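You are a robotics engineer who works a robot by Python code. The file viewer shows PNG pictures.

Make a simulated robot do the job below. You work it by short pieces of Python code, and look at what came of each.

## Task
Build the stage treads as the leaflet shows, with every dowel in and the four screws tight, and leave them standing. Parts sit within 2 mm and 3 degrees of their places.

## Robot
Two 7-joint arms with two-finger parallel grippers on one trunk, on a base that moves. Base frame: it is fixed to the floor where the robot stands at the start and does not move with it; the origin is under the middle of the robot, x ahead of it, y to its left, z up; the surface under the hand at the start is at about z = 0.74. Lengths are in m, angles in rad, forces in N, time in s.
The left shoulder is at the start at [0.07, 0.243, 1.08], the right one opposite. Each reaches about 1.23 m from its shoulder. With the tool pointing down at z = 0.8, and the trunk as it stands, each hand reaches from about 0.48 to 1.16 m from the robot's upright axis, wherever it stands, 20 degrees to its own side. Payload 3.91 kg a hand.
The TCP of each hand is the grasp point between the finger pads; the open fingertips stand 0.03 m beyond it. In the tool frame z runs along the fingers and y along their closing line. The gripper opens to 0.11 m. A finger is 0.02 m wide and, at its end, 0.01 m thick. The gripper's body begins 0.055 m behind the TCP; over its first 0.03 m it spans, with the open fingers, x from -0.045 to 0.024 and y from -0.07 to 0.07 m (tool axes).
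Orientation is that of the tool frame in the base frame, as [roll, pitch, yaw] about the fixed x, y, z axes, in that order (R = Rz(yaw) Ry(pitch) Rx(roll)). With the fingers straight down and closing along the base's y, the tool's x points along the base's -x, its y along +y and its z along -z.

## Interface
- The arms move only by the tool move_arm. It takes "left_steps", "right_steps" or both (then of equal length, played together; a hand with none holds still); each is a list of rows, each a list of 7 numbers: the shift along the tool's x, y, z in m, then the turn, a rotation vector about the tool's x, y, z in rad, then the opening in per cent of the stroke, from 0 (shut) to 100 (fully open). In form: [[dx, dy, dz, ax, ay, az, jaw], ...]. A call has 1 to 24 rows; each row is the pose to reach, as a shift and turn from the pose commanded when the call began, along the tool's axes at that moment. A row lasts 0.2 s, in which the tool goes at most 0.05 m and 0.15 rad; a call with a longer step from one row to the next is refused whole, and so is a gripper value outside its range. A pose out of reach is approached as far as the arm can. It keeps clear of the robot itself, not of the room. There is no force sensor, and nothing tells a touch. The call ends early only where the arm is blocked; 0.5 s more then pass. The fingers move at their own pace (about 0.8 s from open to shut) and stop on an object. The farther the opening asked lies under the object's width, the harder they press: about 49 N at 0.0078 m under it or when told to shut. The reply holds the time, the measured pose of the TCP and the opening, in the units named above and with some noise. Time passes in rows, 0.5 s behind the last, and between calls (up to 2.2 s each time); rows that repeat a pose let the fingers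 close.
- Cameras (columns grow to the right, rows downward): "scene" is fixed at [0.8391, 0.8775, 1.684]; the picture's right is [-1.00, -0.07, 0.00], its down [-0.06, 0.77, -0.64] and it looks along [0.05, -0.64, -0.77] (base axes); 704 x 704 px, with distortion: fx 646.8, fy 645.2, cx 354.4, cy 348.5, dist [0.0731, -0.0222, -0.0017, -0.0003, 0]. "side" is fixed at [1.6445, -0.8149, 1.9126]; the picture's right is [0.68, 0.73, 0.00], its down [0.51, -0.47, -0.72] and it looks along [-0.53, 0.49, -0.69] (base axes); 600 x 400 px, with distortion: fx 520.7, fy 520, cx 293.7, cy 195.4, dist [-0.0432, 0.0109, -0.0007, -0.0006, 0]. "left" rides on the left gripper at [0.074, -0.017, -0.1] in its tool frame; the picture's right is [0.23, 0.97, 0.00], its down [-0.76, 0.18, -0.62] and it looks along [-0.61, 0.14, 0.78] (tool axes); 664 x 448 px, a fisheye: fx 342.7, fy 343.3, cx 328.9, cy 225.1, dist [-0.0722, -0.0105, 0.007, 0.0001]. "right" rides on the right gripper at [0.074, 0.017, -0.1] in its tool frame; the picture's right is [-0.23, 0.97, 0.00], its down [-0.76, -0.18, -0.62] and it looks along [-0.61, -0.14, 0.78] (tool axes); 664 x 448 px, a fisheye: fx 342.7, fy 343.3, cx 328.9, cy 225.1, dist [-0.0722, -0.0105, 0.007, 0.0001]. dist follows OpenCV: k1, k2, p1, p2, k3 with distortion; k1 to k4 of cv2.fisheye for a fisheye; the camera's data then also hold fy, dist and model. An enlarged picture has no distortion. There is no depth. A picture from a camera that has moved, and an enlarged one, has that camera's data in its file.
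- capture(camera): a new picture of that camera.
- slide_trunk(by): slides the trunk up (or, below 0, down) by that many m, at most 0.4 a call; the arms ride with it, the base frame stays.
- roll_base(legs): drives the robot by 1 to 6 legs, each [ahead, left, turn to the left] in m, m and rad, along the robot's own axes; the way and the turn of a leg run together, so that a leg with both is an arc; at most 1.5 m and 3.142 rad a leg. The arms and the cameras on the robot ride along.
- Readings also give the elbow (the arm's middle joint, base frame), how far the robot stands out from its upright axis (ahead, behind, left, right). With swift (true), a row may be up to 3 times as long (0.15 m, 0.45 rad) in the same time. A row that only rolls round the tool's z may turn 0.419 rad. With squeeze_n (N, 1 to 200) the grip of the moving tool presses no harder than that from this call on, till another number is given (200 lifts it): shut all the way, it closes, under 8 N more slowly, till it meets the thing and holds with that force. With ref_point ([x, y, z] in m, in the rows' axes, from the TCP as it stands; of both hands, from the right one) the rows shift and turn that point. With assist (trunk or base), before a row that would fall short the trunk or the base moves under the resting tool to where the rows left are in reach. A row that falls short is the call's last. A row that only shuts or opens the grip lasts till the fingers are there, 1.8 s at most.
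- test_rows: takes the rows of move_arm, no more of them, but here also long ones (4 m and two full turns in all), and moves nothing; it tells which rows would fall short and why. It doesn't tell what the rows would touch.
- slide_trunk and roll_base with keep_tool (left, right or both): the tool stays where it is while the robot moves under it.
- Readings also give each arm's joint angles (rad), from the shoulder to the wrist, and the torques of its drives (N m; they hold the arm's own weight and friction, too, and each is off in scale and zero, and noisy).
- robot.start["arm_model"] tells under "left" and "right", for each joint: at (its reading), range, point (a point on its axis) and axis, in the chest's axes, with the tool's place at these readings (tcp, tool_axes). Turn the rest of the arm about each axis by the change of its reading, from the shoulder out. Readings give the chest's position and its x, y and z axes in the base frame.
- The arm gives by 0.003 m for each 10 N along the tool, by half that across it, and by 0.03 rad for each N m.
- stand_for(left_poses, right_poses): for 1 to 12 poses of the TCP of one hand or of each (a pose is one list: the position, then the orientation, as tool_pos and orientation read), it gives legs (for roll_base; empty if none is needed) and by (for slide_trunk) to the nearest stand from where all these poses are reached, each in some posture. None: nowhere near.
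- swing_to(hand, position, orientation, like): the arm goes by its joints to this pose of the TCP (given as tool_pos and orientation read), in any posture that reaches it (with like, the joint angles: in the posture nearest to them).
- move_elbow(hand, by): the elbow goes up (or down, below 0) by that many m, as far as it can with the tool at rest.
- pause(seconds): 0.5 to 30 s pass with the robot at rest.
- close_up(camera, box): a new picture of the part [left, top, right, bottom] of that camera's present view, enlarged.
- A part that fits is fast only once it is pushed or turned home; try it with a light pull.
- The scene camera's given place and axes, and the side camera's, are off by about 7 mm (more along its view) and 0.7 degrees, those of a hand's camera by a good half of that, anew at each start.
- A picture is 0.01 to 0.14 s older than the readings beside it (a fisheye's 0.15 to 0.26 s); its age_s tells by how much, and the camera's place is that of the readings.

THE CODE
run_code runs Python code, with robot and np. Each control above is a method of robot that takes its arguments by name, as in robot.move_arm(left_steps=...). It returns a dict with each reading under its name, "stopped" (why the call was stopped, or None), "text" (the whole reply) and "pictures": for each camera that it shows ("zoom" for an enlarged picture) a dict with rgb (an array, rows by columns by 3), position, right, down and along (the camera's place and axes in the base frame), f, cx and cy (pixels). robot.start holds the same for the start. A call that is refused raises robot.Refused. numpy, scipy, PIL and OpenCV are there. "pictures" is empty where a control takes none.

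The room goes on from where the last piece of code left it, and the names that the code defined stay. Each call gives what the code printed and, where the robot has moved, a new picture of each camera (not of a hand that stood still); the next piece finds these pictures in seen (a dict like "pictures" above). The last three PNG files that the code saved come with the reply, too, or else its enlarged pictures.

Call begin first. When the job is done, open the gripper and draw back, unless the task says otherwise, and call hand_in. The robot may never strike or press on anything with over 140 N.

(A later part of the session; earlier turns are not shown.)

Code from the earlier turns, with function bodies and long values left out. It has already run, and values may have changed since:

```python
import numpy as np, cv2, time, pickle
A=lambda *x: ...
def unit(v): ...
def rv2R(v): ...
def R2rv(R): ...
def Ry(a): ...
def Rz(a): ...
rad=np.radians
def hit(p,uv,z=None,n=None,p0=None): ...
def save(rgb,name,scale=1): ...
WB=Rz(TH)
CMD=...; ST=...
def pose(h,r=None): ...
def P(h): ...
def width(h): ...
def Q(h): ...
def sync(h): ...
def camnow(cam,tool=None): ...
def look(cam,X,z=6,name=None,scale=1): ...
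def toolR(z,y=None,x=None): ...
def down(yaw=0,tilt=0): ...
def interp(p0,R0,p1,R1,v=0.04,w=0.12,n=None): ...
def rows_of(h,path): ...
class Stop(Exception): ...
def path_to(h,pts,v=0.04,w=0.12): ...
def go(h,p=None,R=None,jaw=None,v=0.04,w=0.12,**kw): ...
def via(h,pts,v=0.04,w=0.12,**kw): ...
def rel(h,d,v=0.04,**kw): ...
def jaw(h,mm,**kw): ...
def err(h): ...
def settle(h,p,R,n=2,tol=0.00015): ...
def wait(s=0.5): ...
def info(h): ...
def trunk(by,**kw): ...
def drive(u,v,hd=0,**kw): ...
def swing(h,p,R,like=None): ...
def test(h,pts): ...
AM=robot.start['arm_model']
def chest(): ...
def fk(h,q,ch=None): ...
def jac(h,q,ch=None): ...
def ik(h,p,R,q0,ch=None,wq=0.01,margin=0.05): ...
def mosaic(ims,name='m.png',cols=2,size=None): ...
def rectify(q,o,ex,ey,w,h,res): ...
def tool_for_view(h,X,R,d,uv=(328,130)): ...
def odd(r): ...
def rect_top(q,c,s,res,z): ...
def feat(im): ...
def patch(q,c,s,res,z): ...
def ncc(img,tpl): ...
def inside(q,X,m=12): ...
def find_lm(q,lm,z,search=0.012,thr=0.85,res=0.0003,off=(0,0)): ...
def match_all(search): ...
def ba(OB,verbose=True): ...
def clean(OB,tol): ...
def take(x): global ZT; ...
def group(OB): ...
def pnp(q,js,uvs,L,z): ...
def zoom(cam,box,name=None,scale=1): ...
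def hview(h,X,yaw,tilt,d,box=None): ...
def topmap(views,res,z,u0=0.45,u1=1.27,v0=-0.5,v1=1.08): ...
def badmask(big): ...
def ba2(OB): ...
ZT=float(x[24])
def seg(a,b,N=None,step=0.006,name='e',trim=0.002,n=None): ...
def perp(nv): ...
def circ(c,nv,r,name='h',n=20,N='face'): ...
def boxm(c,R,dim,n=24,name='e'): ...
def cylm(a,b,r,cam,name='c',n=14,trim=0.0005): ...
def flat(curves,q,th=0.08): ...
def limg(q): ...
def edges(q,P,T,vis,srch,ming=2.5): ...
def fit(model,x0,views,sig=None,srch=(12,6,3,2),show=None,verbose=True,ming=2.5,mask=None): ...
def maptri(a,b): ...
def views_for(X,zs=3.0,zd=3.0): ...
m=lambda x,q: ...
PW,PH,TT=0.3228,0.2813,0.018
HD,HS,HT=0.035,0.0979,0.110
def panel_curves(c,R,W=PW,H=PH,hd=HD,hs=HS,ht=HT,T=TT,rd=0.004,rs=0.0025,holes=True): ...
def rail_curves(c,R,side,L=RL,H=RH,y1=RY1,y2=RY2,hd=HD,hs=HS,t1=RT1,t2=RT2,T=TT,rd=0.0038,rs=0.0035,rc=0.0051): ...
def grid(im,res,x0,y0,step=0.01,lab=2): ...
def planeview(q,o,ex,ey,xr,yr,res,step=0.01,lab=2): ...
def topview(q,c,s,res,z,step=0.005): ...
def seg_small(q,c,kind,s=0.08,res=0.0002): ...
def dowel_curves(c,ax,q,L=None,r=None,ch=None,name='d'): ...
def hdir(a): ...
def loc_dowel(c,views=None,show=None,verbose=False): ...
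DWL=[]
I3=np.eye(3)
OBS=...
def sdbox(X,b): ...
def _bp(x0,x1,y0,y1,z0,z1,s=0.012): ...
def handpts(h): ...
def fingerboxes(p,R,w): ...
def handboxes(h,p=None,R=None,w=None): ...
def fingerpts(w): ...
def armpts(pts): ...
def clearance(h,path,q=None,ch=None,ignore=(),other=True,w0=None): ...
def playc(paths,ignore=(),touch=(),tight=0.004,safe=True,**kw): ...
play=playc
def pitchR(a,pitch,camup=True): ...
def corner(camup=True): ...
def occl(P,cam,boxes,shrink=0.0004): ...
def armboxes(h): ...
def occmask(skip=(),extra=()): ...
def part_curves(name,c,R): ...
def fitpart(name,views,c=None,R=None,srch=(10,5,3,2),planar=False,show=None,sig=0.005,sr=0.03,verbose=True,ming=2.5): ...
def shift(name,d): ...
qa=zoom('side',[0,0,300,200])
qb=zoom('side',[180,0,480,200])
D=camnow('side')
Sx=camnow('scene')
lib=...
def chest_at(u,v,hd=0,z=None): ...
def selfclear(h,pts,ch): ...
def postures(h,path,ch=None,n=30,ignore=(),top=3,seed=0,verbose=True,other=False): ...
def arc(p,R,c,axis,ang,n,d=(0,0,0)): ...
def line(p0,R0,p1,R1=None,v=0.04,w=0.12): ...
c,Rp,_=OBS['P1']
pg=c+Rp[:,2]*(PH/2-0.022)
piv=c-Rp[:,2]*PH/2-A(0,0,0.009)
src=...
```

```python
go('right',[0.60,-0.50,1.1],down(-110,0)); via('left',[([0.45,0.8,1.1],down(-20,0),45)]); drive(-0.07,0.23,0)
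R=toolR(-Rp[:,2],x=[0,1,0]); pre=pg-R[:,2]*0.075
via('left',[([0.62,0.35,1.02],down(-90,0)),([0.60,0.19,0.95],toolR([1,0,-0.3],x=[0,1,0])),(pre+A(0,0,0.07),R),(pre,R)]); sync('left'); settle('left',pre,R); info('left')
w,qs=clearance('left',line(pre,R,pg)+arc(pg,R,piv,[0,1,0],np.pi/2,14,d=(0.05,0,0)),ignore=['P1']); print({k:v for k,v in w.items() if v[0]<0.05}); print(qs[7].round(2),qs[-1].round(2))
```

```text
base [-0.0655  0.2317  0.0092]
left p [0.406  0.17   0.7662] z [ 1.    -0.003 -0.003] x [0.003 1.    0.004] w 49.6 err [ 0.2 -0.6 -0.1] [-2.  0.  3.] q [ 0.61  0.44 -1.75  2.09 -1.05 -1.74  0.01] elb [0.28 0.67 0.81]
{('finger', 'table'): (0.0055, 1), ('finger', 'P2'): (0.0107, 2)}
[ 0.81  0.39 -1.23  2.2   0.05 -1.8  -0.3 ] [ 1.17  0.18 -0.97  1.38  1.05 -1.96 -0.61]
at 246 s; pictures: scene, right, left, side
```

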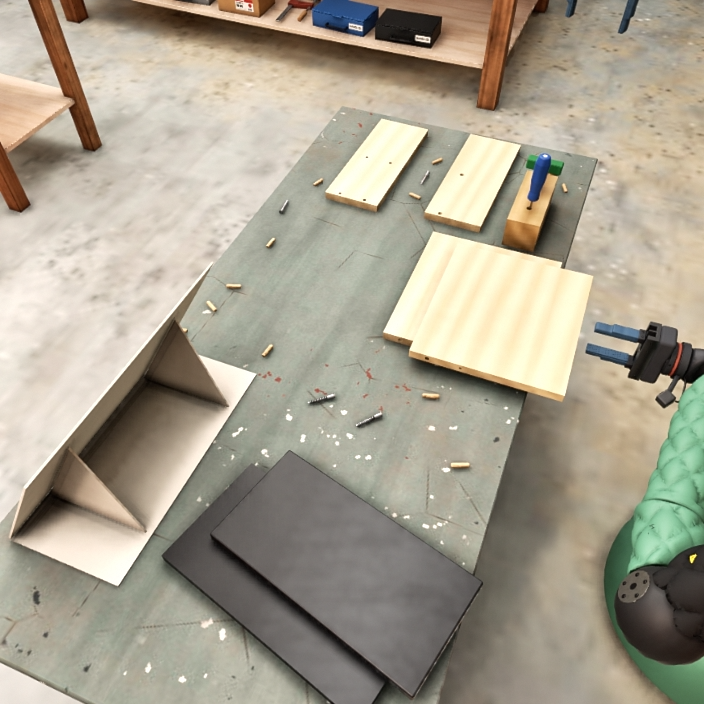

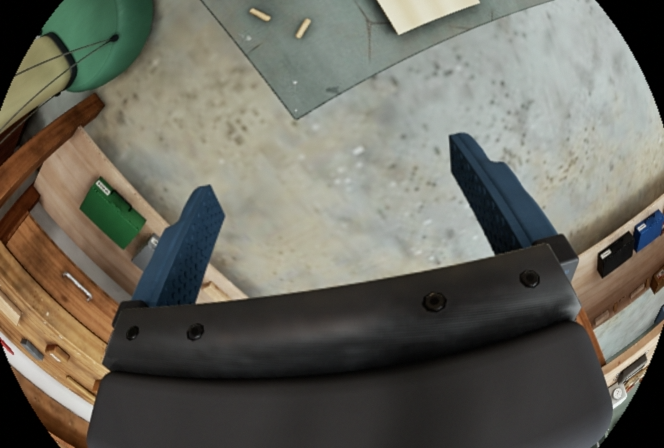

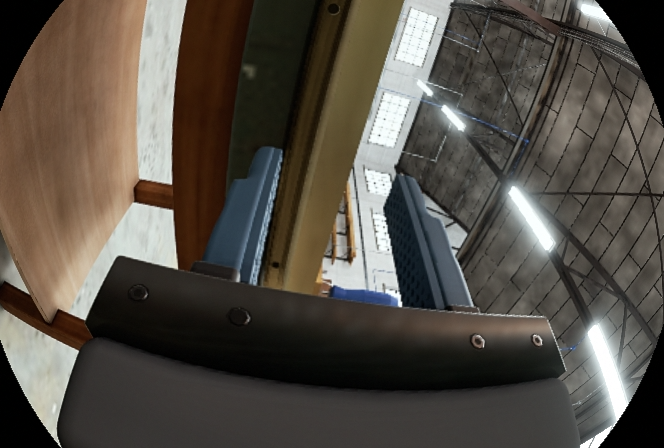

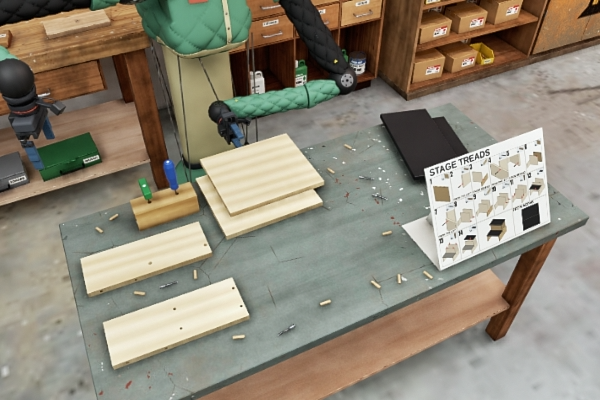

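```python
qa=look('left',[0.523,0.24,0.75],3); qb=look('left',[0.523,0.02,0.75],6)
for nm,q in(('P2',qa),('P2',qb)):
    c2,R2,_=OBS[nm]; im=planeview(q,c2+R2[:,2]*PH/2,[0,-1,0],[0,0,-1],(-0.17,0.17),(-0.03,0.02),0.00025); save(im,'a.png' if q is qa else 'b.png')
jaw('left',32); go('left',CMD['left'][0]+pg-pre,v=0.02,touch=['P1']); info('left')
jaw('left',0,squeeze_n=200,touch='all'); info('left')
p0,R0=CMD['left'][:2]; PIV=arc(p0,R0,piv+(p0-pg),[0,1,0],np.pi/2,24)
play({'left':PIV[:8]},ignore=['P1']); info('left')
```

```text
left p [0.4824 0.1703 0.7649] z [ 1.    -0.004  0.003] x [ 0.004  1.    -0.002] w 32.5 err [ 1.6 -0.  -1.4] [-8. -6.  2.] q [ 0.66  0.44 -1.68  2.02 -0.96 -1.64  0.06] elb [0.3  0.67 0.82]
left p [0.4808 0.1706 0.767 ] z [ 1.    -0.004  0.003] x [ 0.004  1.    -0.002] w 17.8 err [0.  0.3 0.7] [-8. -6.  2.] q [ 0.66  0.44 -1.68  2.02 -0.96 -1.65  0.05] elb [0.3  0.67 0.83]
left p [0.5207 0.1703 0.8933] z [ 0.868 -0.007 -0.496] x [ 0.007  1.    -0.002] w 17.8 err [ 0.7 -0.  -1.5] [-5. -7.  1.] q [ 0.76  0.42 -1.36  2.26 -0.22 -1.77 -0.24] elb [0.35 0.66 0.86]
at 251 s; pictures: scene, left, side, a.png, b.png
```

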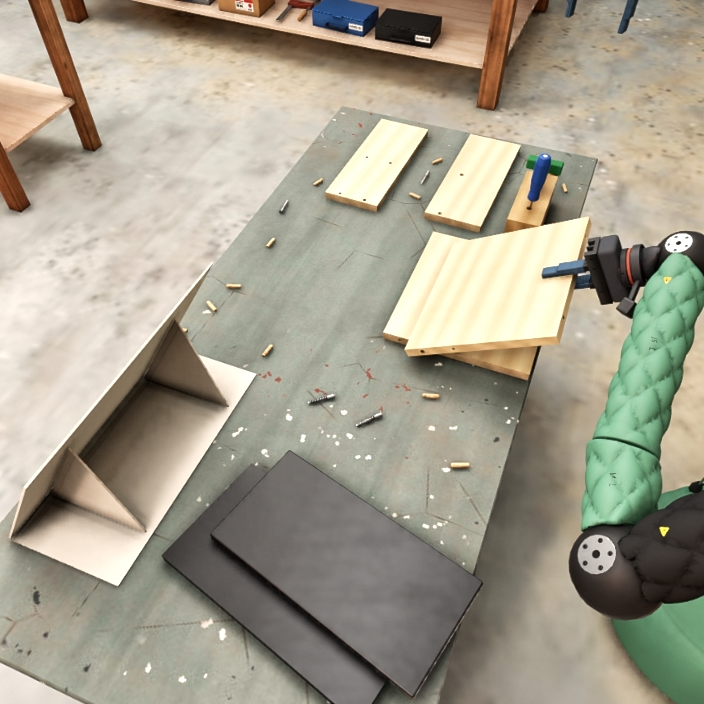

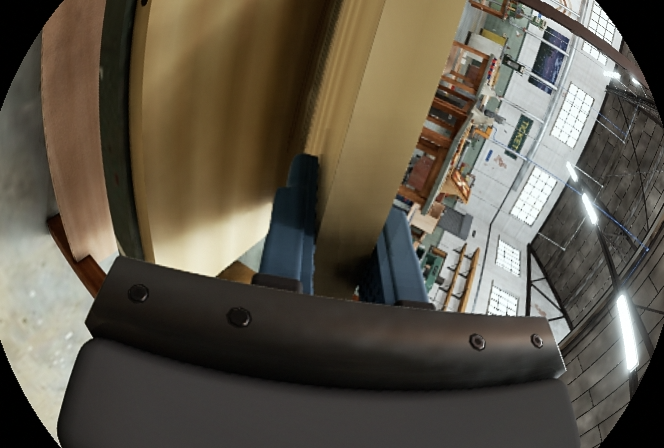

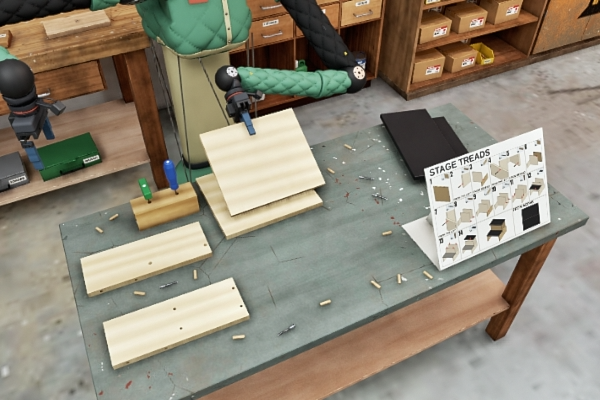

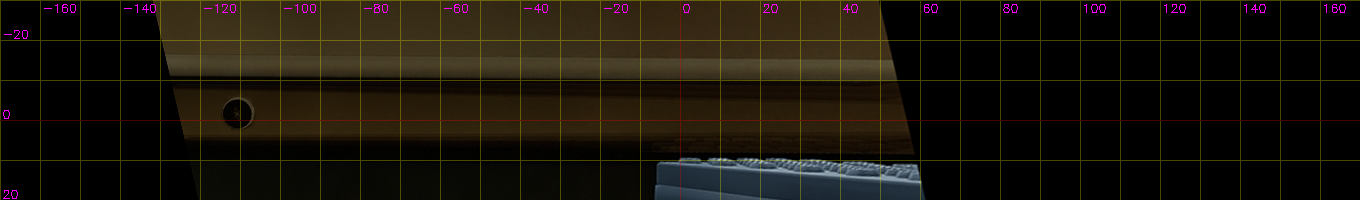

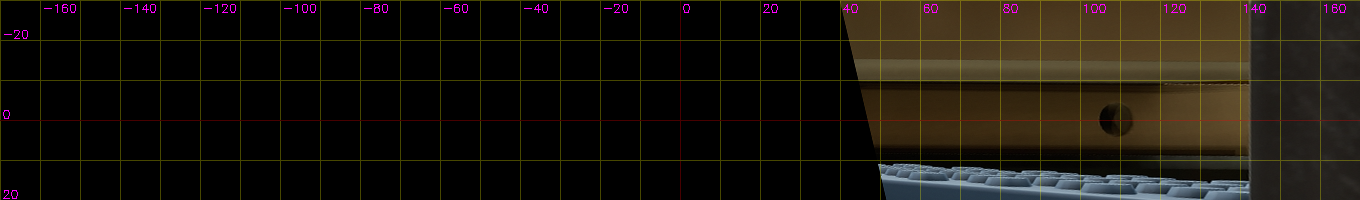

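```python
lib=r'''
HELD={}
def attach(h,name,tool=None):
    p,R=tool or pose(h); c,Rp,d=OBS[name]; HELD[h]=(name,R.T@(c-p),R.T@Rp)
def follow(h):
    name,t,Rr=HELD[h]; p,R=pose(h); OBS[name]=(p+R@t,R@Rr,OBS[name][2]); return OBS[name]
def tool_for(h,c,Rp):
    name,t,Rr=HELD[h]; R=Rp@Rr.T; return A(c)-R@t,R
def corners(b):
    c,R,d=b; return np.array([c+R@(A(i,j,k)*A(d)/2) for i in(-1,1) for j in(-1,1) for k in(-1,1)])
'''
open('lib2.py','a').write(lib); exec(lib)
attach('left','P1',(A(0.4808,0.1706,0.767),toolR([1,-0.004,0.003],x=[0.004,1,-0.002])))
play({'left':PIV[8:]},ignore=['P1']); info('left')
rel('left',[0,0,0.02],v=0.01,ignore=['P1']); info('left'); follow('left')
V=views_for(OBS['P1'][0],2.4,3); fitpart('P1',V,show='a.png'); attach('left','P1'); print(OBS['P1'][1], corners(OBS['P1'])[:,2])
```

```text
left p [0.7494 0.1696 1.0179] z [-0.014 -0.015 -1.   ] x [ 0.017  1.    -0.015] w 17.8 err [ 0.3 -0.7  1.3] [-10.  11. -11.] q [ 1.32  0.31 -1.24  1.54  1.32 -1.8  -0.43] elb [0.51 0.61 1.11]
left p [0.7486 0.1696 1.0365] z [-0.003 -0.007 -1.   ] x [ 0.01   1.    -0.007] w 17.8 err [-0.4 -0.7 -0.1] [-2. -0. -4.] q [ 1.38  0.33 -1.29  1.55  1.38 -1.77 -0.41] elb [0.52 0.61 1.13]
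fit inliers [(149, 150), (214, 226)] sd [0.15 0.11 0.14 0.86 0.69 1.  ]
P1 [0.7478 0.1718 0.9165] moved [ 0.5  2.8 -1.3 11.2 -5.5 -0.5]
[[ 0.0121 -0.9999  0.0001]
 [ 0.9999  0.0121 -0.0044]
 [ 0.0044  0.0002  1.    ]] [0.7752 1.0565 0.7752 1.0565 0.7766 1.0579 0.7766 1.0579]
at 255 s; pictures: scene, left, side, a.png
```

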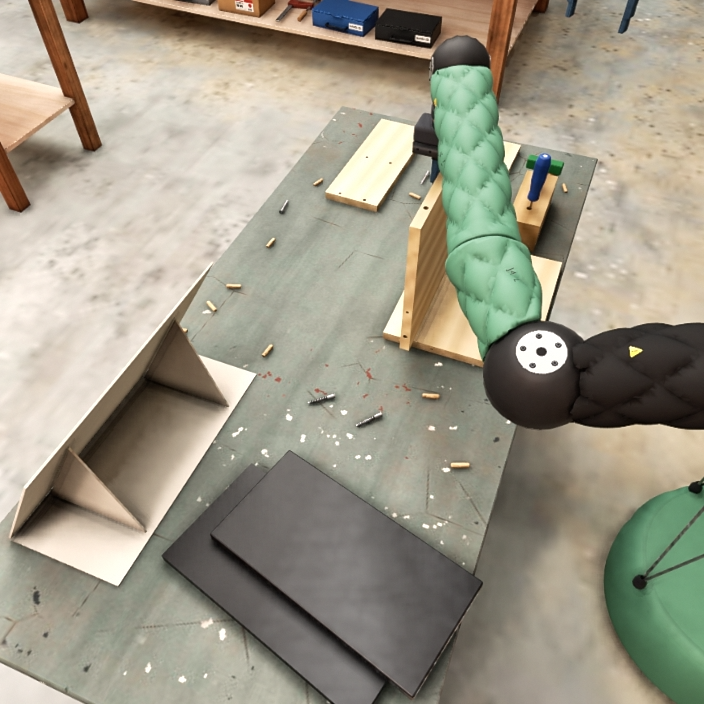

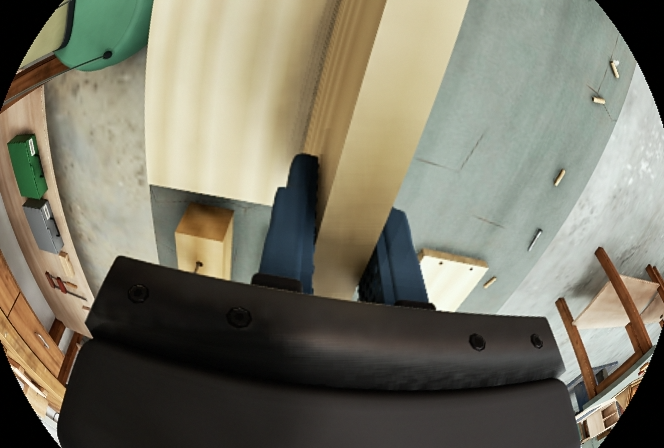

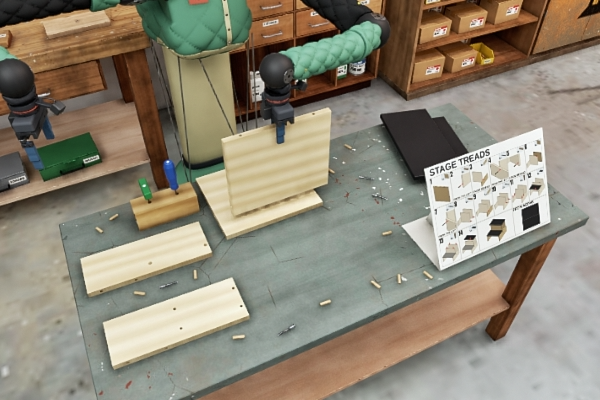

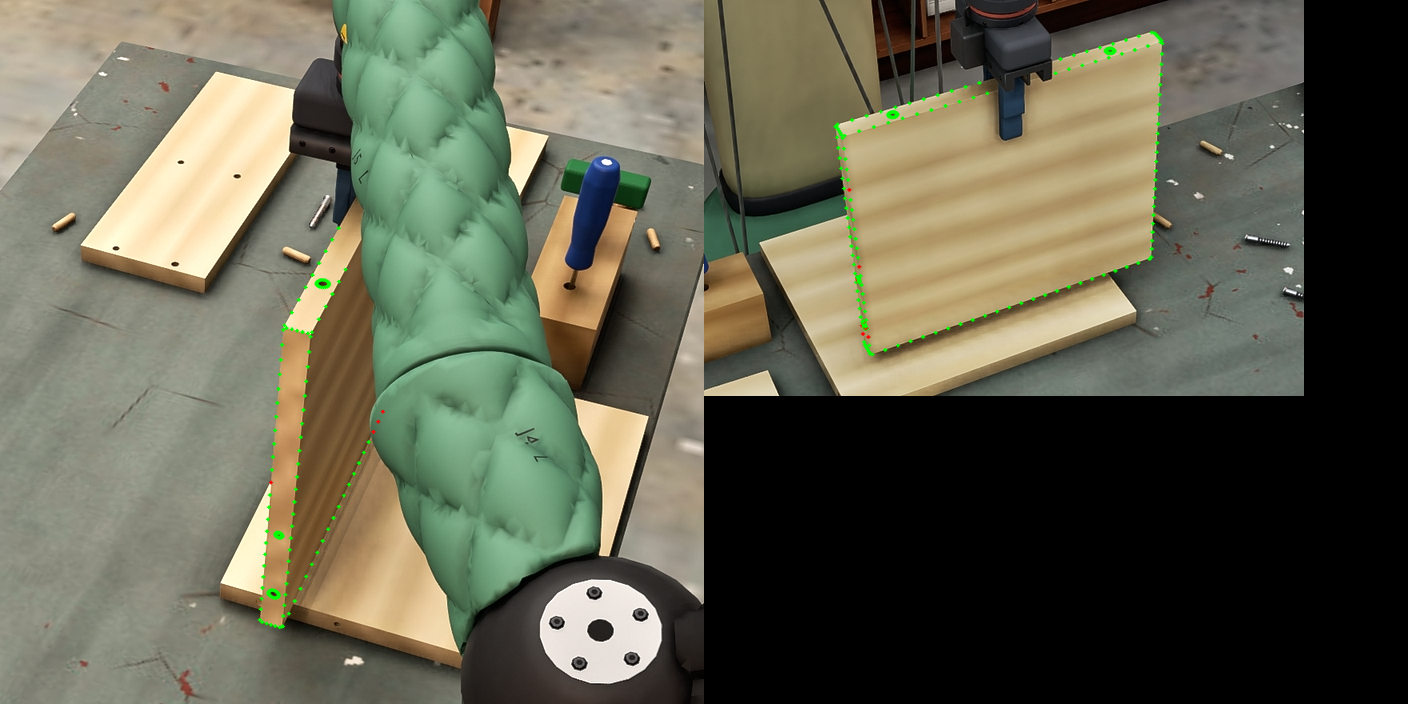

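```python
RP=Rz(np.pi/2)
drive(0.13,0.15,0); follow('left')
p,R=tool_for('left',[1.03,0.115,ZT+PH/2+0.006],RP)
go('left',p,R,v=0.02,ignore=['P1']); settle_=settle
def settle(h,p,R,n=2,tol=0.00015,**kw):
    for i in range(n):
        pm,Rm=pose(h); dp=A(p)-pm; dR=R@Rm.T
        if np.linalg.norm(dp)<tol and np.linalg.norm(R2rv(dR))<0.002: break
        go(h,CMD[h][0]+dp,dR@CMD[h][1],safe=False)
def descend(h,d,step=0.001,over=0.0012,maxd=0.02,verbose=True,**kw):
    """step along d until the reading lags by 'over'"""
    d=unit(d); p0=P(h); c0=CMD[h][0].copy(); n=0; out=[]
    while n*step<maxd-1e-9:
        n+=1; go(h,c0+d*step*n,safe=False,**kw); adv=(P(h)-p0)@d; lag=step*n-adv; out.append(round(adv*1000,1))
        if lag>over: break
    if verbose: print('advance',out,'lag %.1f'%(lag*1000))
    return adv,lag
import inspect
open('lib2.py','a').write('''
def settle(h,p,R,n=2,tol=0.00015,**kw):
    for i in range(n):
        pm,Rm=pose(h); dp=A(p)-pm; dR=R@Rm.T
        if np.linalg.norm(dp)<tol and np.linalg.norm(R2rv(dR))<0.002: break
        go(h,CMD[h][0]+dp,dR@CMD[h][1],safe=False)
def descend(h,d,step=0.001,over=0.0012,maxd=0.02,verbose=True,**kw):
    d=unit(d); p0=P(h); c0=CMD[h][0].copy(); n=0; out=[]
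    while n*step<maxd-1e-9:
        n+=1; go(h,c0+d*step*n,safe=False,**kw); adv=(P(h)-p0)@d; lag=step*n-adv; out.append(round(float(adv*1000),1))
        if lag>over: break
    if verbose: print('advance',out,'lag %.1f'%(lag*1000))
    return adv,lag
''')
settle('left',p,R); info('left'); follow('left'); print(OBS['P1'][0])
descend('left',[0,0,-1],0.0015,0.002); info('left'); follow('left')
jaw('left',20,safe=False); jaw('left',45,safe=False); info('left'); rel('left',[0,0,0.075],v=0.02,safe=False); del HELD['left']
c=OBS['P1'][0].copy(); c[2]=ZT+PH/2
V=views_for(c,2.4,3); fitpart('P1',V,c,RP); print(OBS['P1'][1], corners(OBS['P1'])[:,2])
```

```text
base [0.1253 0.1477 0.0072]
left p [1.0303 0.1125 1.0076] z [-0.008 -0.012 -1.   ] x [ 0.001  1.    -0.012] w 17.8 err [-0.9 -0.1 -0.8] [-3. -2.  1.] q [ 1.38  0.28 -1.29  1.31  1.34 -1.72 -0.59] elb [0.71 0.51 1.13]
[1.0288 0.114  0.8876]
advance [np.float64(1.6), np.float64(1.9), np.float64(3.4), np.float64(4.8), np.float64(5.3)] lag 2.2
left p [1.0301 0.1126 1.0023] z [-0.01 -0.01 -1.  ] x [ 0.001  1.    -0.01 ] w 17.8 err [-1.   0.1  1.4] [-1.  0.  1.] q [ 1.37  0.28 -1.3   1.32  1.34 -1.72 -0.59] elb [0.71 0.51 1.13]
left p [1.0286 0.1129 1.0022] z [-0.01 -0.01 -1.  ] x [ 0.001  1.    -0.01 ] w 44.8 err [-2.6  0.3  1.3] [-1.  0.  1.] q [ 1.37  0.28 -1.3   1.31  1.34 -1.72 -0.6 ] elb [0.71 0.51 1.13]
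fit inliers [(129, 149), (208, 223)] sd [0.16 0.11 0.15 0.88 0.8  0.9 ]
P1 [1.0261 0.1139 0.8801] moved [-2.3 -0.5 -0.   0.3  0.7 -3.6]
[[ 0.0036 -1.      0.0007]
 [ 1.      0.0036 -0.0003]
 [ 0.0003  0.0007  1.    ]] [0.7393 1.0206 0.7394 1.0207 0.7394 1.0207 0.7395 1.0208]
at 267 s; pictures: scene, right, left, side, 389_zoom.png, 390_zoom.png
```

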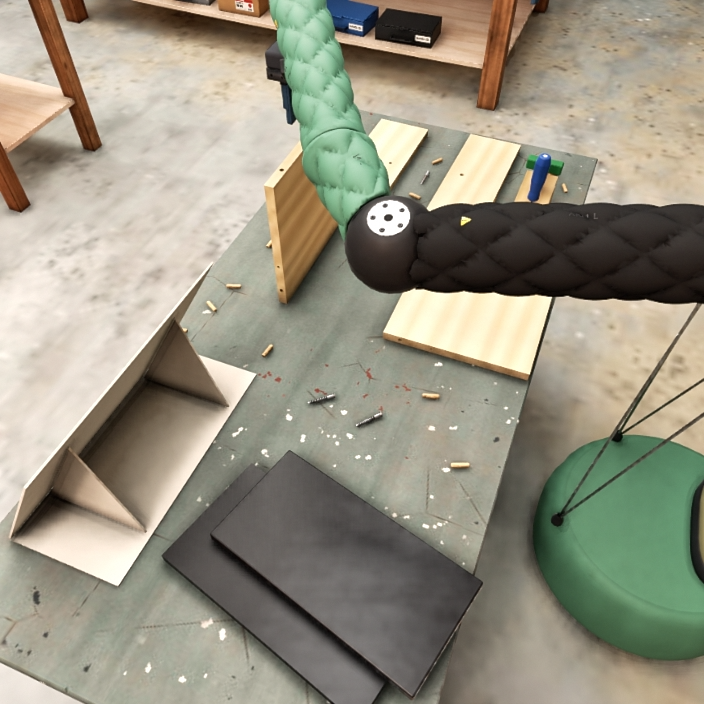

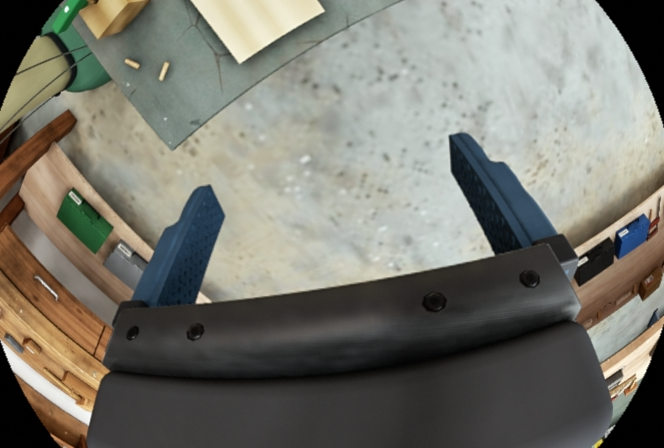

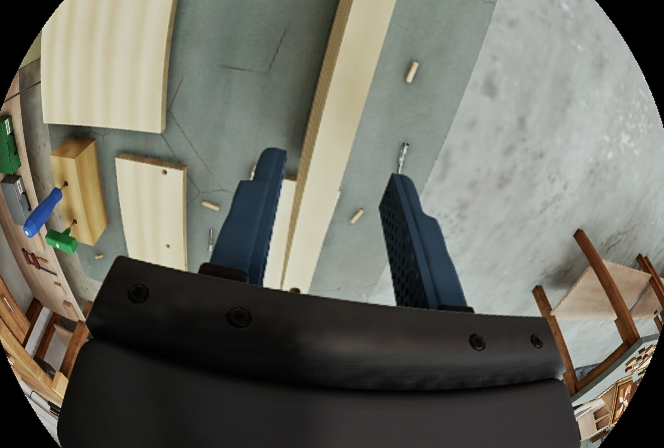

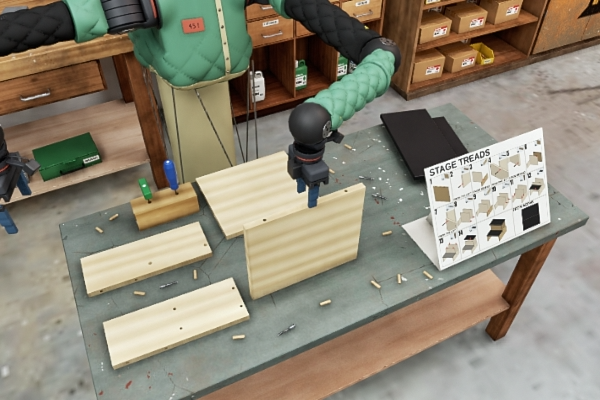

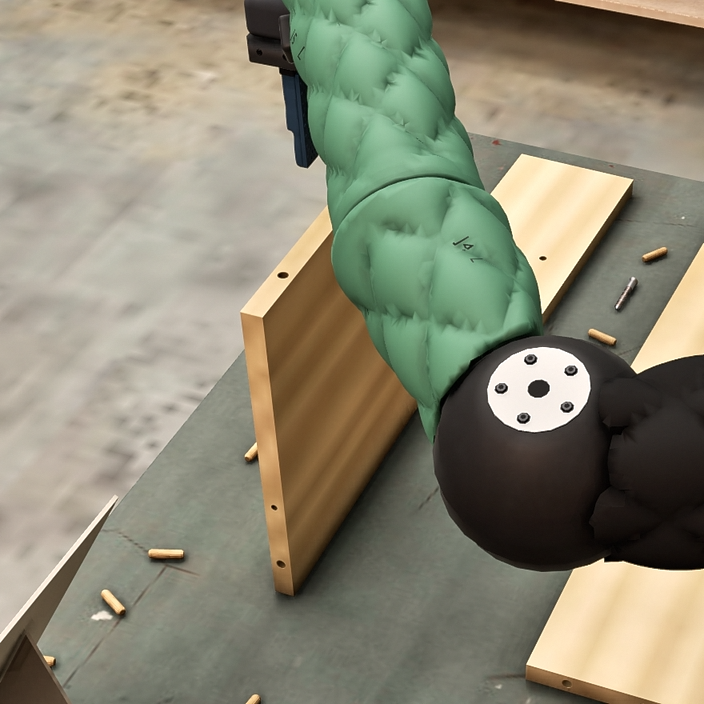

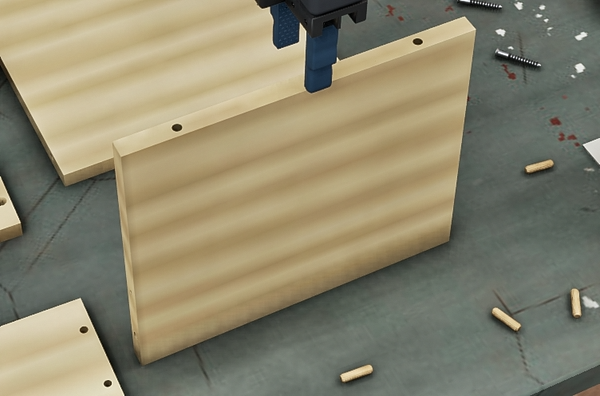

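```python
def tiny(): save(np.zeros((8,8,3)),'t.png')
via('left',[([0.84,0.13,1.08],down(-60,0),100),([0.828,0.13,0.90],down(0,0)),([0.825,0.13,ZT+0.06],None)]); sync('left'); settle('left',[0.825,0.13,ZT+0.06],down(0,0),1)
rel('left',[0,0,-0.025],v=0.015); rel('left',[-0.077,0,0],v=0.015,touch=['P2']); info('left')
shift('P2',[P('left')[0]-0.0102-PH/2-OBS['P2'][0][0],0,0])
rel('left',[0.01,0,0],touch='all'); rel('left',[0,0,0.12],touch='all'); go('left',[0.80,0.3,1.02],down(-70,0),30)
drive(-0.07,0.20,0)
V=views_for(OBS['P2'][0],2.4,3); fitpart('P2',V,planar=True,srch=(14,8,4,2))
c,Rp,_=OBS['P2']; pg=c+Rp[:,2]*(PH/2-0.022); piv=c-Rp[:,2]*PH/2-A(0,0,0.009)
R=toolR(-Rp[:,2],x=[0,1,0]); pre=pg-R[:,2]*0.075; print(pg)
via('left',[([0.62,0.3,1.0],down(-90,0)),([0.60,0.15,0.93],toolR([1,0,-0.3],x=[0,1,0])),(pre+A(0,0,0.07),R),(pre,R)]); sync('left'); settle('left',pre,R); info('left'); tiny()
```

```text
left p [0.7513 0.1301 0.7726] z [ 0.009 -0.006 -1.   ] x [-1.    -0.002 -0.009] w 110.1 err [ 3.3  0.1 -1.8] [-6. -9.  2.] q [ 1.09  0.5  -1.52  1.92  1.09 -1.54  1.41] elb [0.63 0.62 1.  ]
base [-0.0637  0.1938  0.0102]
fit inliers [(103, 103), (167, 198)] sd [0.13 0.11 0.01 0.01 0.01 0.87]
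P2 [0.6007 0.1287 0.7485] moved [ 0.3 -1.5  0.   0.   0.   4.8]
[0.4821 0.1286 0.7485]
left p [0.4061 0.1294 0.7485] z [ 1.    -0.008  0.001] x [0.008 1.    0.002] w 33.0 err [0.2 2.3 1.6] [ 0.  6. -7.] q [ 0.58  0.41 -1.76  2.05 -1.08 -1.74  0.03] elb [0.28 0.63 0.8 ]
at 287 s; pictures: scene, right, left, side, t.png
```

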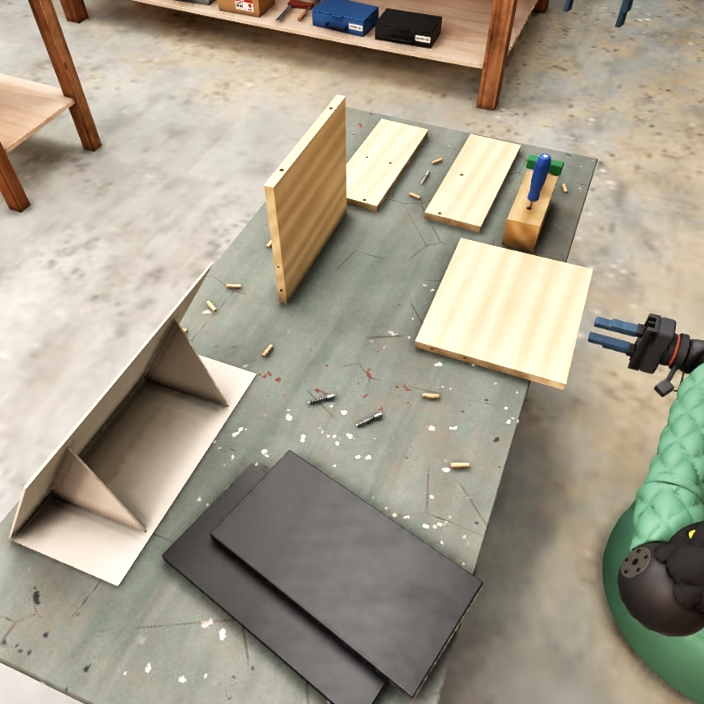

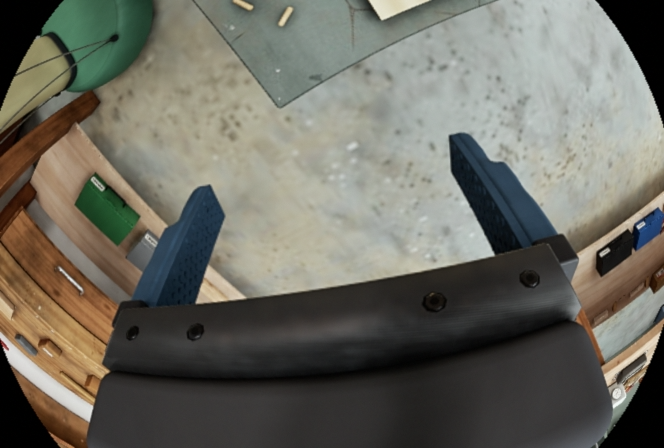

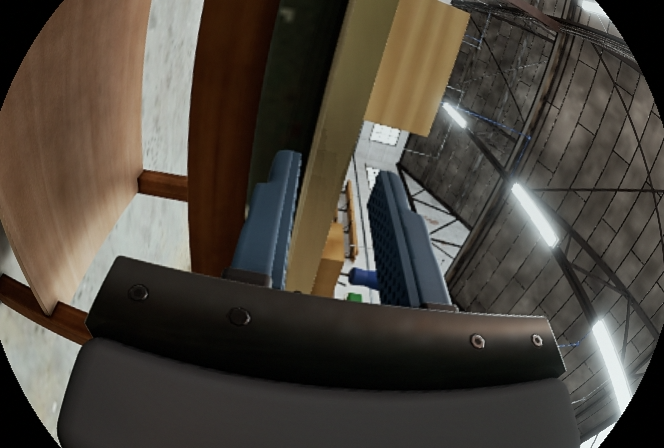

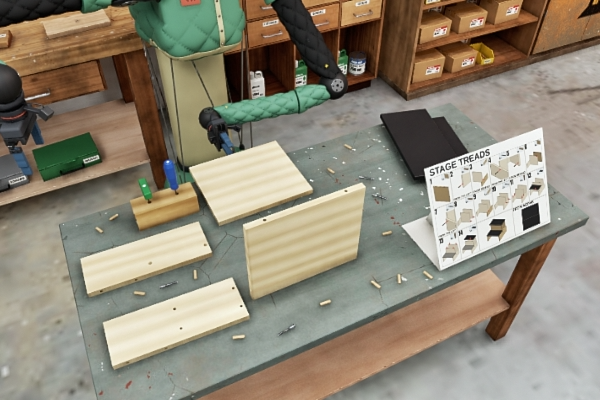

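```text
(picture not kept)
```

```python
go('left',CMD['left'][0]+pg-pre,v=0.02,touch=['P2']); jaw('left',0,safe=False); info('left'); attach('left','P2')
p0,R0=CMD['left'][:2]; play({'left':arc(p0,R0,piv+(p0-pg),[0,1,0],np.pi/2,24)},ignore=['P2'],touch=['table'])
rel('left',[0,0,0.012],v=0.01,ignore=['P2']); follow('left')
V=views_for(OBS['P2'][0],2.4,3); fitpart('P2',V); attach('left','P2')
p,R=tool_for('left',[0.737,0.13,ZT+PH/2+0.005],RP); go('left',p,R,v=0.01,ignore=['P2']); settle('left',p,R)
descend('left',[0,0,-1],0.0015,0.002); follow('left')
jaw('left',20,safe=False); jaw('left',45,safe=False); rel('left',[0,0,0.085],v=0.02,safe=False); del HELD['left']
c=OBS['P2'][0].copy(); c[2]=ZT+PH/2; OBS['P2']=(c,RP,OBS['P2'][2])
go('left',[0.70,0.55,1.10],down(-90,0)); drive(0.03,0.12,0)
V=views_for(c,2.4,3); fitpart('P2',V,planar=True); print(OBS['P2'][1]); tiny()
```

```text
left p [0.4789 0.1284 0.7503] z [ 1.    -0.008 -0.004] x [0.008 1.    0.001] w 17.9 err [-2.   1.2  3.4] [-1. 11. -7.] q [ 0.63  0.42 -1.68  1.99 -0.99 -1.64  0.06] elb [0.3  0.63 0.82]
fit inliers [(151, 152), (192, 220)] sd [0.14 0.11 0.14 0.89 0.66 0.99]
P2 [0.7496 0.1296 0.8879] moved [ 0.8 -0.5  0.2 -3.1  5.  -2.7]
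advance [np.float64(2.1), np.float64(2.2), np.float64(5.2), np.float64(5.4), np.float64(6.1), np.float64(6.1)] lag 2.9
base [ 0.0275  0.1289 -0.0028]
fit inliers [(66, 67), (201, 225)] sd [0.13 0.12 0.01 0.01 0.01 1.09]
P2 [0.7396 0.13   0.8801] moved [ 0.  -1.   0.  -0.   0.   1.4]
[[-0.0014 -1.      0.    ]
 [ 1.     -0.0014  0.    ]
 [-0.      0.      1.    ]]
at 310 s; pictures: scene, right, left, side, t.png
```

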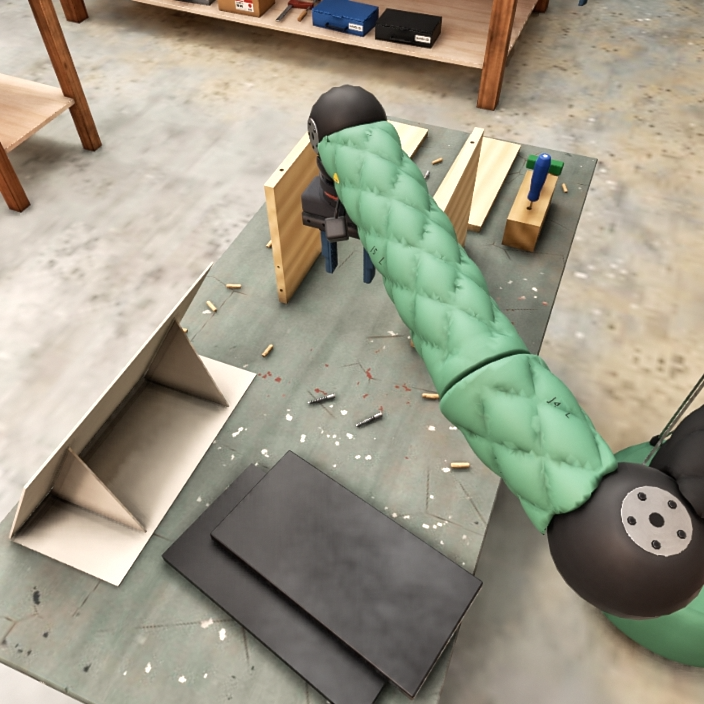

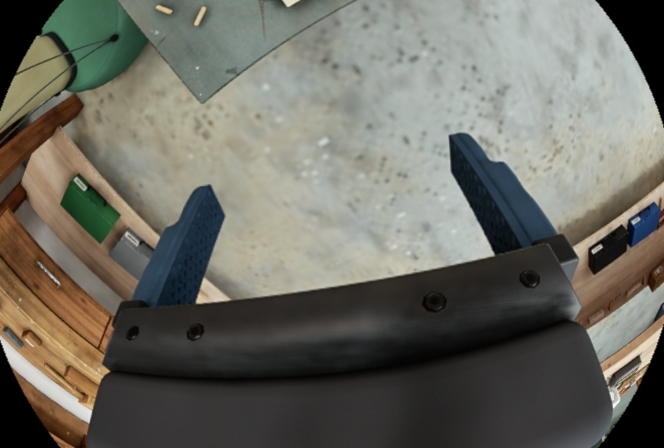

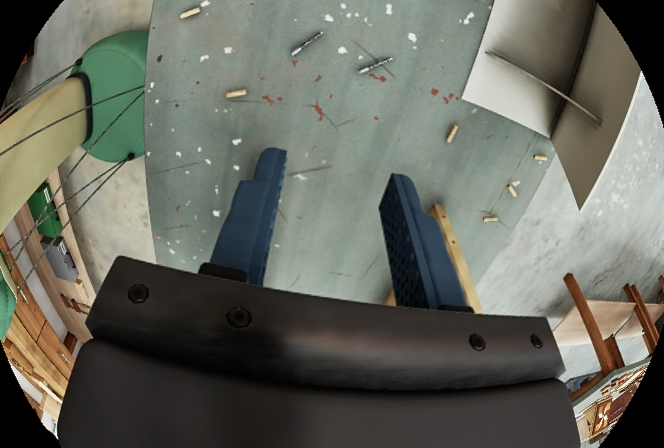

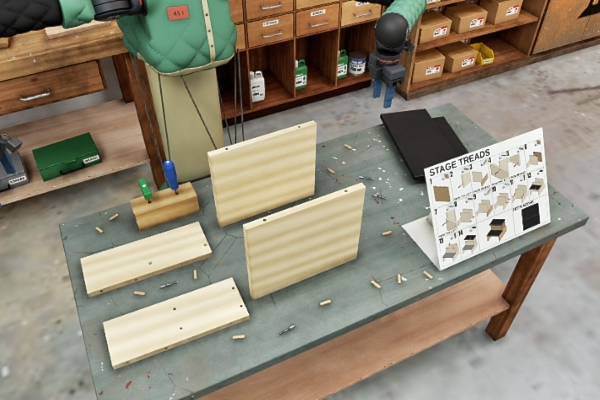

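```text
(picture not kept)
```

```python
um=0.7396
for h,a,v in(('left',-np.pi/2,0.47),('right',np.pi/2,-0.2)):
    print(h,'screw'); R=pitchR(a,0); postures(h,[(A(um,v,ZT+HS),R,None)],n=30,top=4)
    print(h,'dowel'); R=pitchR(a,45); postures(h,[(A(um,0.33 if h=='left' else -0.06,ZT+0.06),R,None)],n=30,top=4)
print('pick'); 
for a in(17,197):
    R=pitchR(rad(a),45); postures('left',[(A(0.68,0.39,ZT+0.03),R,None)],n=30,top=3)
print(Q('left'),Q('right'))
```

```text
left screw
 1.33 [ 1.27  1.08 -1.94  1.53  0.19  1.16 -2.27] -> [ 1.28  1.1  -1.94  1.56  0.18  1.14 -2.27] marg 0.63 j3 j6 1.14 clr 0.016 self 0.29 jump 0.00
 1.33 [ 0.52  1.01 -0.85  1.53 -0.39  1.2  -1.83] -> [ 0.51  1.02 -0.84  1.56 -0.38  1.18 -1.83] marg 0.82 j6 j6 1.18 clr 0.016 self 0.26 jump 0.00
 1.33 [ 0.72  1.07 -1.15  1.53 -0.21  1.16 -1.96] -> [ 0.72  1.09 -1.15  1.56 -0.21  1.15 -1.96] marg 0.86 j6 j6 1.15 clr 0.016 self 0.27 jump 0.00
 1.33 [ 0.35  0.88 -0.52  1.53 -0.62  1.28 -1.67] -> [ 0.33  0.89 -0.51  1.56 -0.61  1.27 -1.66] marg 0.74 j6 j6 1.27 clr 0.016 self 0.23 jump 0.00
left dowel
 1.68 [ 0.36  0.62 -0.41  1.79 -1.73  1.45 -1.03] -> [ 0.36  0.62 -0.4   1.82 -1.73  1.45 -1.02] marg 0.55 j6 j6 1.45 clr 0.078 self 0.19 jump 0.00
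 1.68 [ 1.41  0.96 -1.94  1.79  2.2  -0.62  1.88] -> [ 1.43  0.97 -1.95  1.82  2.19 -0.62  1.9 ] marg 0.62 j3 j6 0.62 clr 0.127 self 0.30 jump 0.00
 1.68 [ 0.81  0.95 -1.15  1.79 -1.36  0.96 -1.05] -> [ 0.82  0.96 -1.14  1.82 -1.36  0.96 -1.03] marg 0.70 j4 j6 0.96 clr 0.127 self 0.27 jump 0.00
 1.68 [ 1.26  0.98 -1.75  1.79 -1.07  0.7  -1.18] -> [ 1.28  0.99 -1.75  1.82 -1.08  0.7  -1.16] marg 0.70 j4 j6 0.70 clr 0.127 self 0.29 jump 0.00
right screw
 1.47 [ 1.27  1.06 -1.93  1.55  0.19  1.12 -2.27] -> [ 1.28  1.08 -1.93  1.58  0.18  1.11 -2.26] marg 0.64 j3 j6 1.11 clr 0.034 self 0.29 jump 0.00
 1.47 [ 0.55  1.   -0.89  1.55 -0.38  1.16 -1.83] -> [ 0.54  1.02 -0.89  1.58 -0.38  1.15 -1.83] marg 0.86 j6 j6 1.15 clr 0.034 self 0.26 jump 0.00
 1.47 [ 0.4   0.91 -0.63  1.55 -0.56  1.22 -1.7 ] -> [ 0.39  0.92 -0.62  1.58 -0.55  1.21 -1.7 ] marg 0.80 j6 j6 1.21 clr 0.034 self 0.24 jump 0.00
 1.47 [ 0.72  1.05 -1.15  1.55 -0.22  1.13 -1.95] -> [ 0.72  1.07 -1.15  1.58 -0.22  1.11 -1.95] marg 0.89 j6 j6 1.11 clr 0.034 self 0.27 jump 0.00
right dowel
 1.58 [ 1.4   0.93 -1.93  1.8   2.17 -0.61  1.93] -> [ 1.42  0.94 -1.94  1.82  2.16 -0.6   1.95] marg 0.63 j3 j6 0.60 clr 0.047 self 0.30 jump 0.00
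 1.57 [ 1.46  0.92 -2.02  1.8  -0.9   0.57 -1.26] -> [ 1.48  0.92 -2.03  1.82 -0.91  0.57 -1.23] marg 0.54 j3 j6 0.57 clr 0.049 self 0.30 jump 0.00
 1.55 [ 1.25  0.96 -1.72  1.8  -1.11  0.7  -1.12] -> [ 1.26  0.97 -1.73  1.82 -1.13  0.69 -1.1 ] marg 0.69 j4 j6 0.69 clr 0.044 self 0.29 jump 0.00
 1.43 [ 0.83  0.92 -1.16  1.8  -1.39  0.95 -1.01] -> [ 0.83  0.93 -1.16  1.82 -1.39  0.95 -0.99] marg 0.69 j4 j6 0.95 clr 0.029 self 0.27 jump 0.00
pick
 1.51 [ 0.24  0.78 -0.72  2.16  0.02 -1.44 -1.94] -> [ 0.24  0.78 -0.72  2.19  0.02 -1.46 -1.94] marg 0.33 j4 j6 1.46 clr 0.106 self 0.20 jump 0.00
 1.51 [ 0.54  0.93 -1.1   2.16  0.1  -1.43 -1.68] -> [ 0.54  0.94 -1.09  2.19  0.1  -1.44 -1.68] marg 0.33 j4 j6 1.44 clr 0.118 self 0.25 jump 0.00
 1.51 [ 0.86  0.98 -1.48  2.16  0.16 -1.4  -1.47] -> [ 0.86  0.99 -1.48  2.19  0.17 -1.42 -1.47] marg 0.33 j4 j6 1.42 clr 0.118 self 0.27 jump 0.00
 1.67 [ 1.34  0.82 -1.87  1.6  -1.06  1.52 -2.19] -> [ 1.35  0.83 -1.87  1.62 -1.06  1.52 -2.17] marg 0.49 j6 j6 1.52 clr 0.104 self 0.29 jump 0.00
 1.55 [ 1.55  0.75 -2.19  1.6  -0.89  1.37 -2.29] -> [ 1.56  0.76 -2.19  1.62 -0.89  1.37 -2.27] marg 0.37 j3 j6 1.37 clr 0.104 self 0.30 jump 0.00
 1.53 [ 1.13  0.84 -1.56  1.6  -1.2   1.66 -2.12] -> [ 1.13  0.85 -1.56  1.62 -1.19  1.66 -2.1 ] marg 0.35 j6 j6 1.66 clr 0.104 self 0.28 jump 0.00
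[ 1.424  0.998 -1.253  1.819  1.543 -1.772 -0.777] [ 2.128  1.426 -2.068  1.766 -1.484  1.599 -0.89 ]
at 310 s; pictures: none, as the robot has not moved
```

```python
lib=r'''
def pick_small(h,c,a,pitch=45,camup=True,op=20,sq=200,hover=0.05,press=0.0012,approach=None):
    """c: table point for the low finger corner; a: direction of the free end"""
    R=pitchR(a,pitch,camup); pg=A(c[0],c[1],ZT)-R@corner(camup)
    via(h,(approach or [])+[(pg+A(0,0,hover),R,op/1.1),(pg+A(0,0,0.012),R)]); sync(h); settle(h,pg+A(0,0,0.012),R,2,tol=0.0005)
    rel(h,[0,0,-0.008],v=0.008,safe=False); descend(h,[0,0,-1],0.001,0.0018,0.009); rel(h,[0,0,0.0018-press],safe=False)
    jaw(h,0,squeeze_n=sq,safe=False); t=pose(h); w=width(h)
    rel(h,[0,0,0.03],v=0.015,safe=False); print('grip %.1f %.1f'%(w*1000,width(h)*1000)); return t
'''
open('lib2.py','a').write(lib); exec(lib)
c,Rp,_=OBS['P2']; ex=Rp[:,0]; aP=np.arctan2(ex[1],ex[0]); R=pitchR(aP,35); pg=c-ex*(PW/2-0.012); pg[2]=ZT+0.052
via('right',[([0.76,-0.35,1.05],pitchR(aP,55),36),([0.75,-0.15,0.88],R),(pg-ex*0.06,R)]); sync('right'); settle('right',pg-ex*0.06,R)
go('right',CMD['right'][0]+ex*0.06,v=0.02,touch=['P2']); settle('right',pg,R,1); jaw('right',0,safe=False,squeeze_n=200); info('right')
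d=DWL[10]; a=0.2945; cc=A(0.6775,0.3936,0)-hdir(a)*(0.015-0.0045)
t=pick_small('left',cc,a,approach=[([0.72,0.48,1.0],down(-130,-20))]); info('left')
DH=(t[1].T@(A(0.6775,0.3936,ZT+0.004)-t[0]),t[1].T@hdir(a)); print(DH)
p,R=pose('left'); mosaic([look('left',p+R@DH[0],6),look('scene',p+R@DH[0],6)],'a.png',size=500)
```

```text
right p [ 0.7416 -0.0204  0.791 ] z [-0.005  0.82  -0.573] x [-0.001  0.573  0.82 ] w 17.8 err [-1.7 -2.  -2. ] [-2.  1.  4.] q [ 1.4   0.88 -1.98  1.78 -0.61  0.51 -1.54] elb [ 0.46 -0.52  1.16]
advance [np.float64(0.2), np.float64(1.9), np.float64(3.7), np.float64(3.7), np.float64(3.8), np.float64(3.8)] lag 2.2
grip 6.0 6.0
left p [0.6547 0.3862 0.7966] z [ 0.675  0.208 -0.708] x [0.681 0.192 0.706] w 6.0 err [0.8 2.3 0.5] [ 7.  5. -5.] q [ 1.1   1.01 -1.74  2.26  0.2  -1.44 -1.35] elb [0.38 0.81 1.08]
(array([-0.    , -0.0014,  0.0365]), array([ 0.7031, -0.0055,  0.7111]))
at 328 s; pictures: scene, right, left, side, a.png
```

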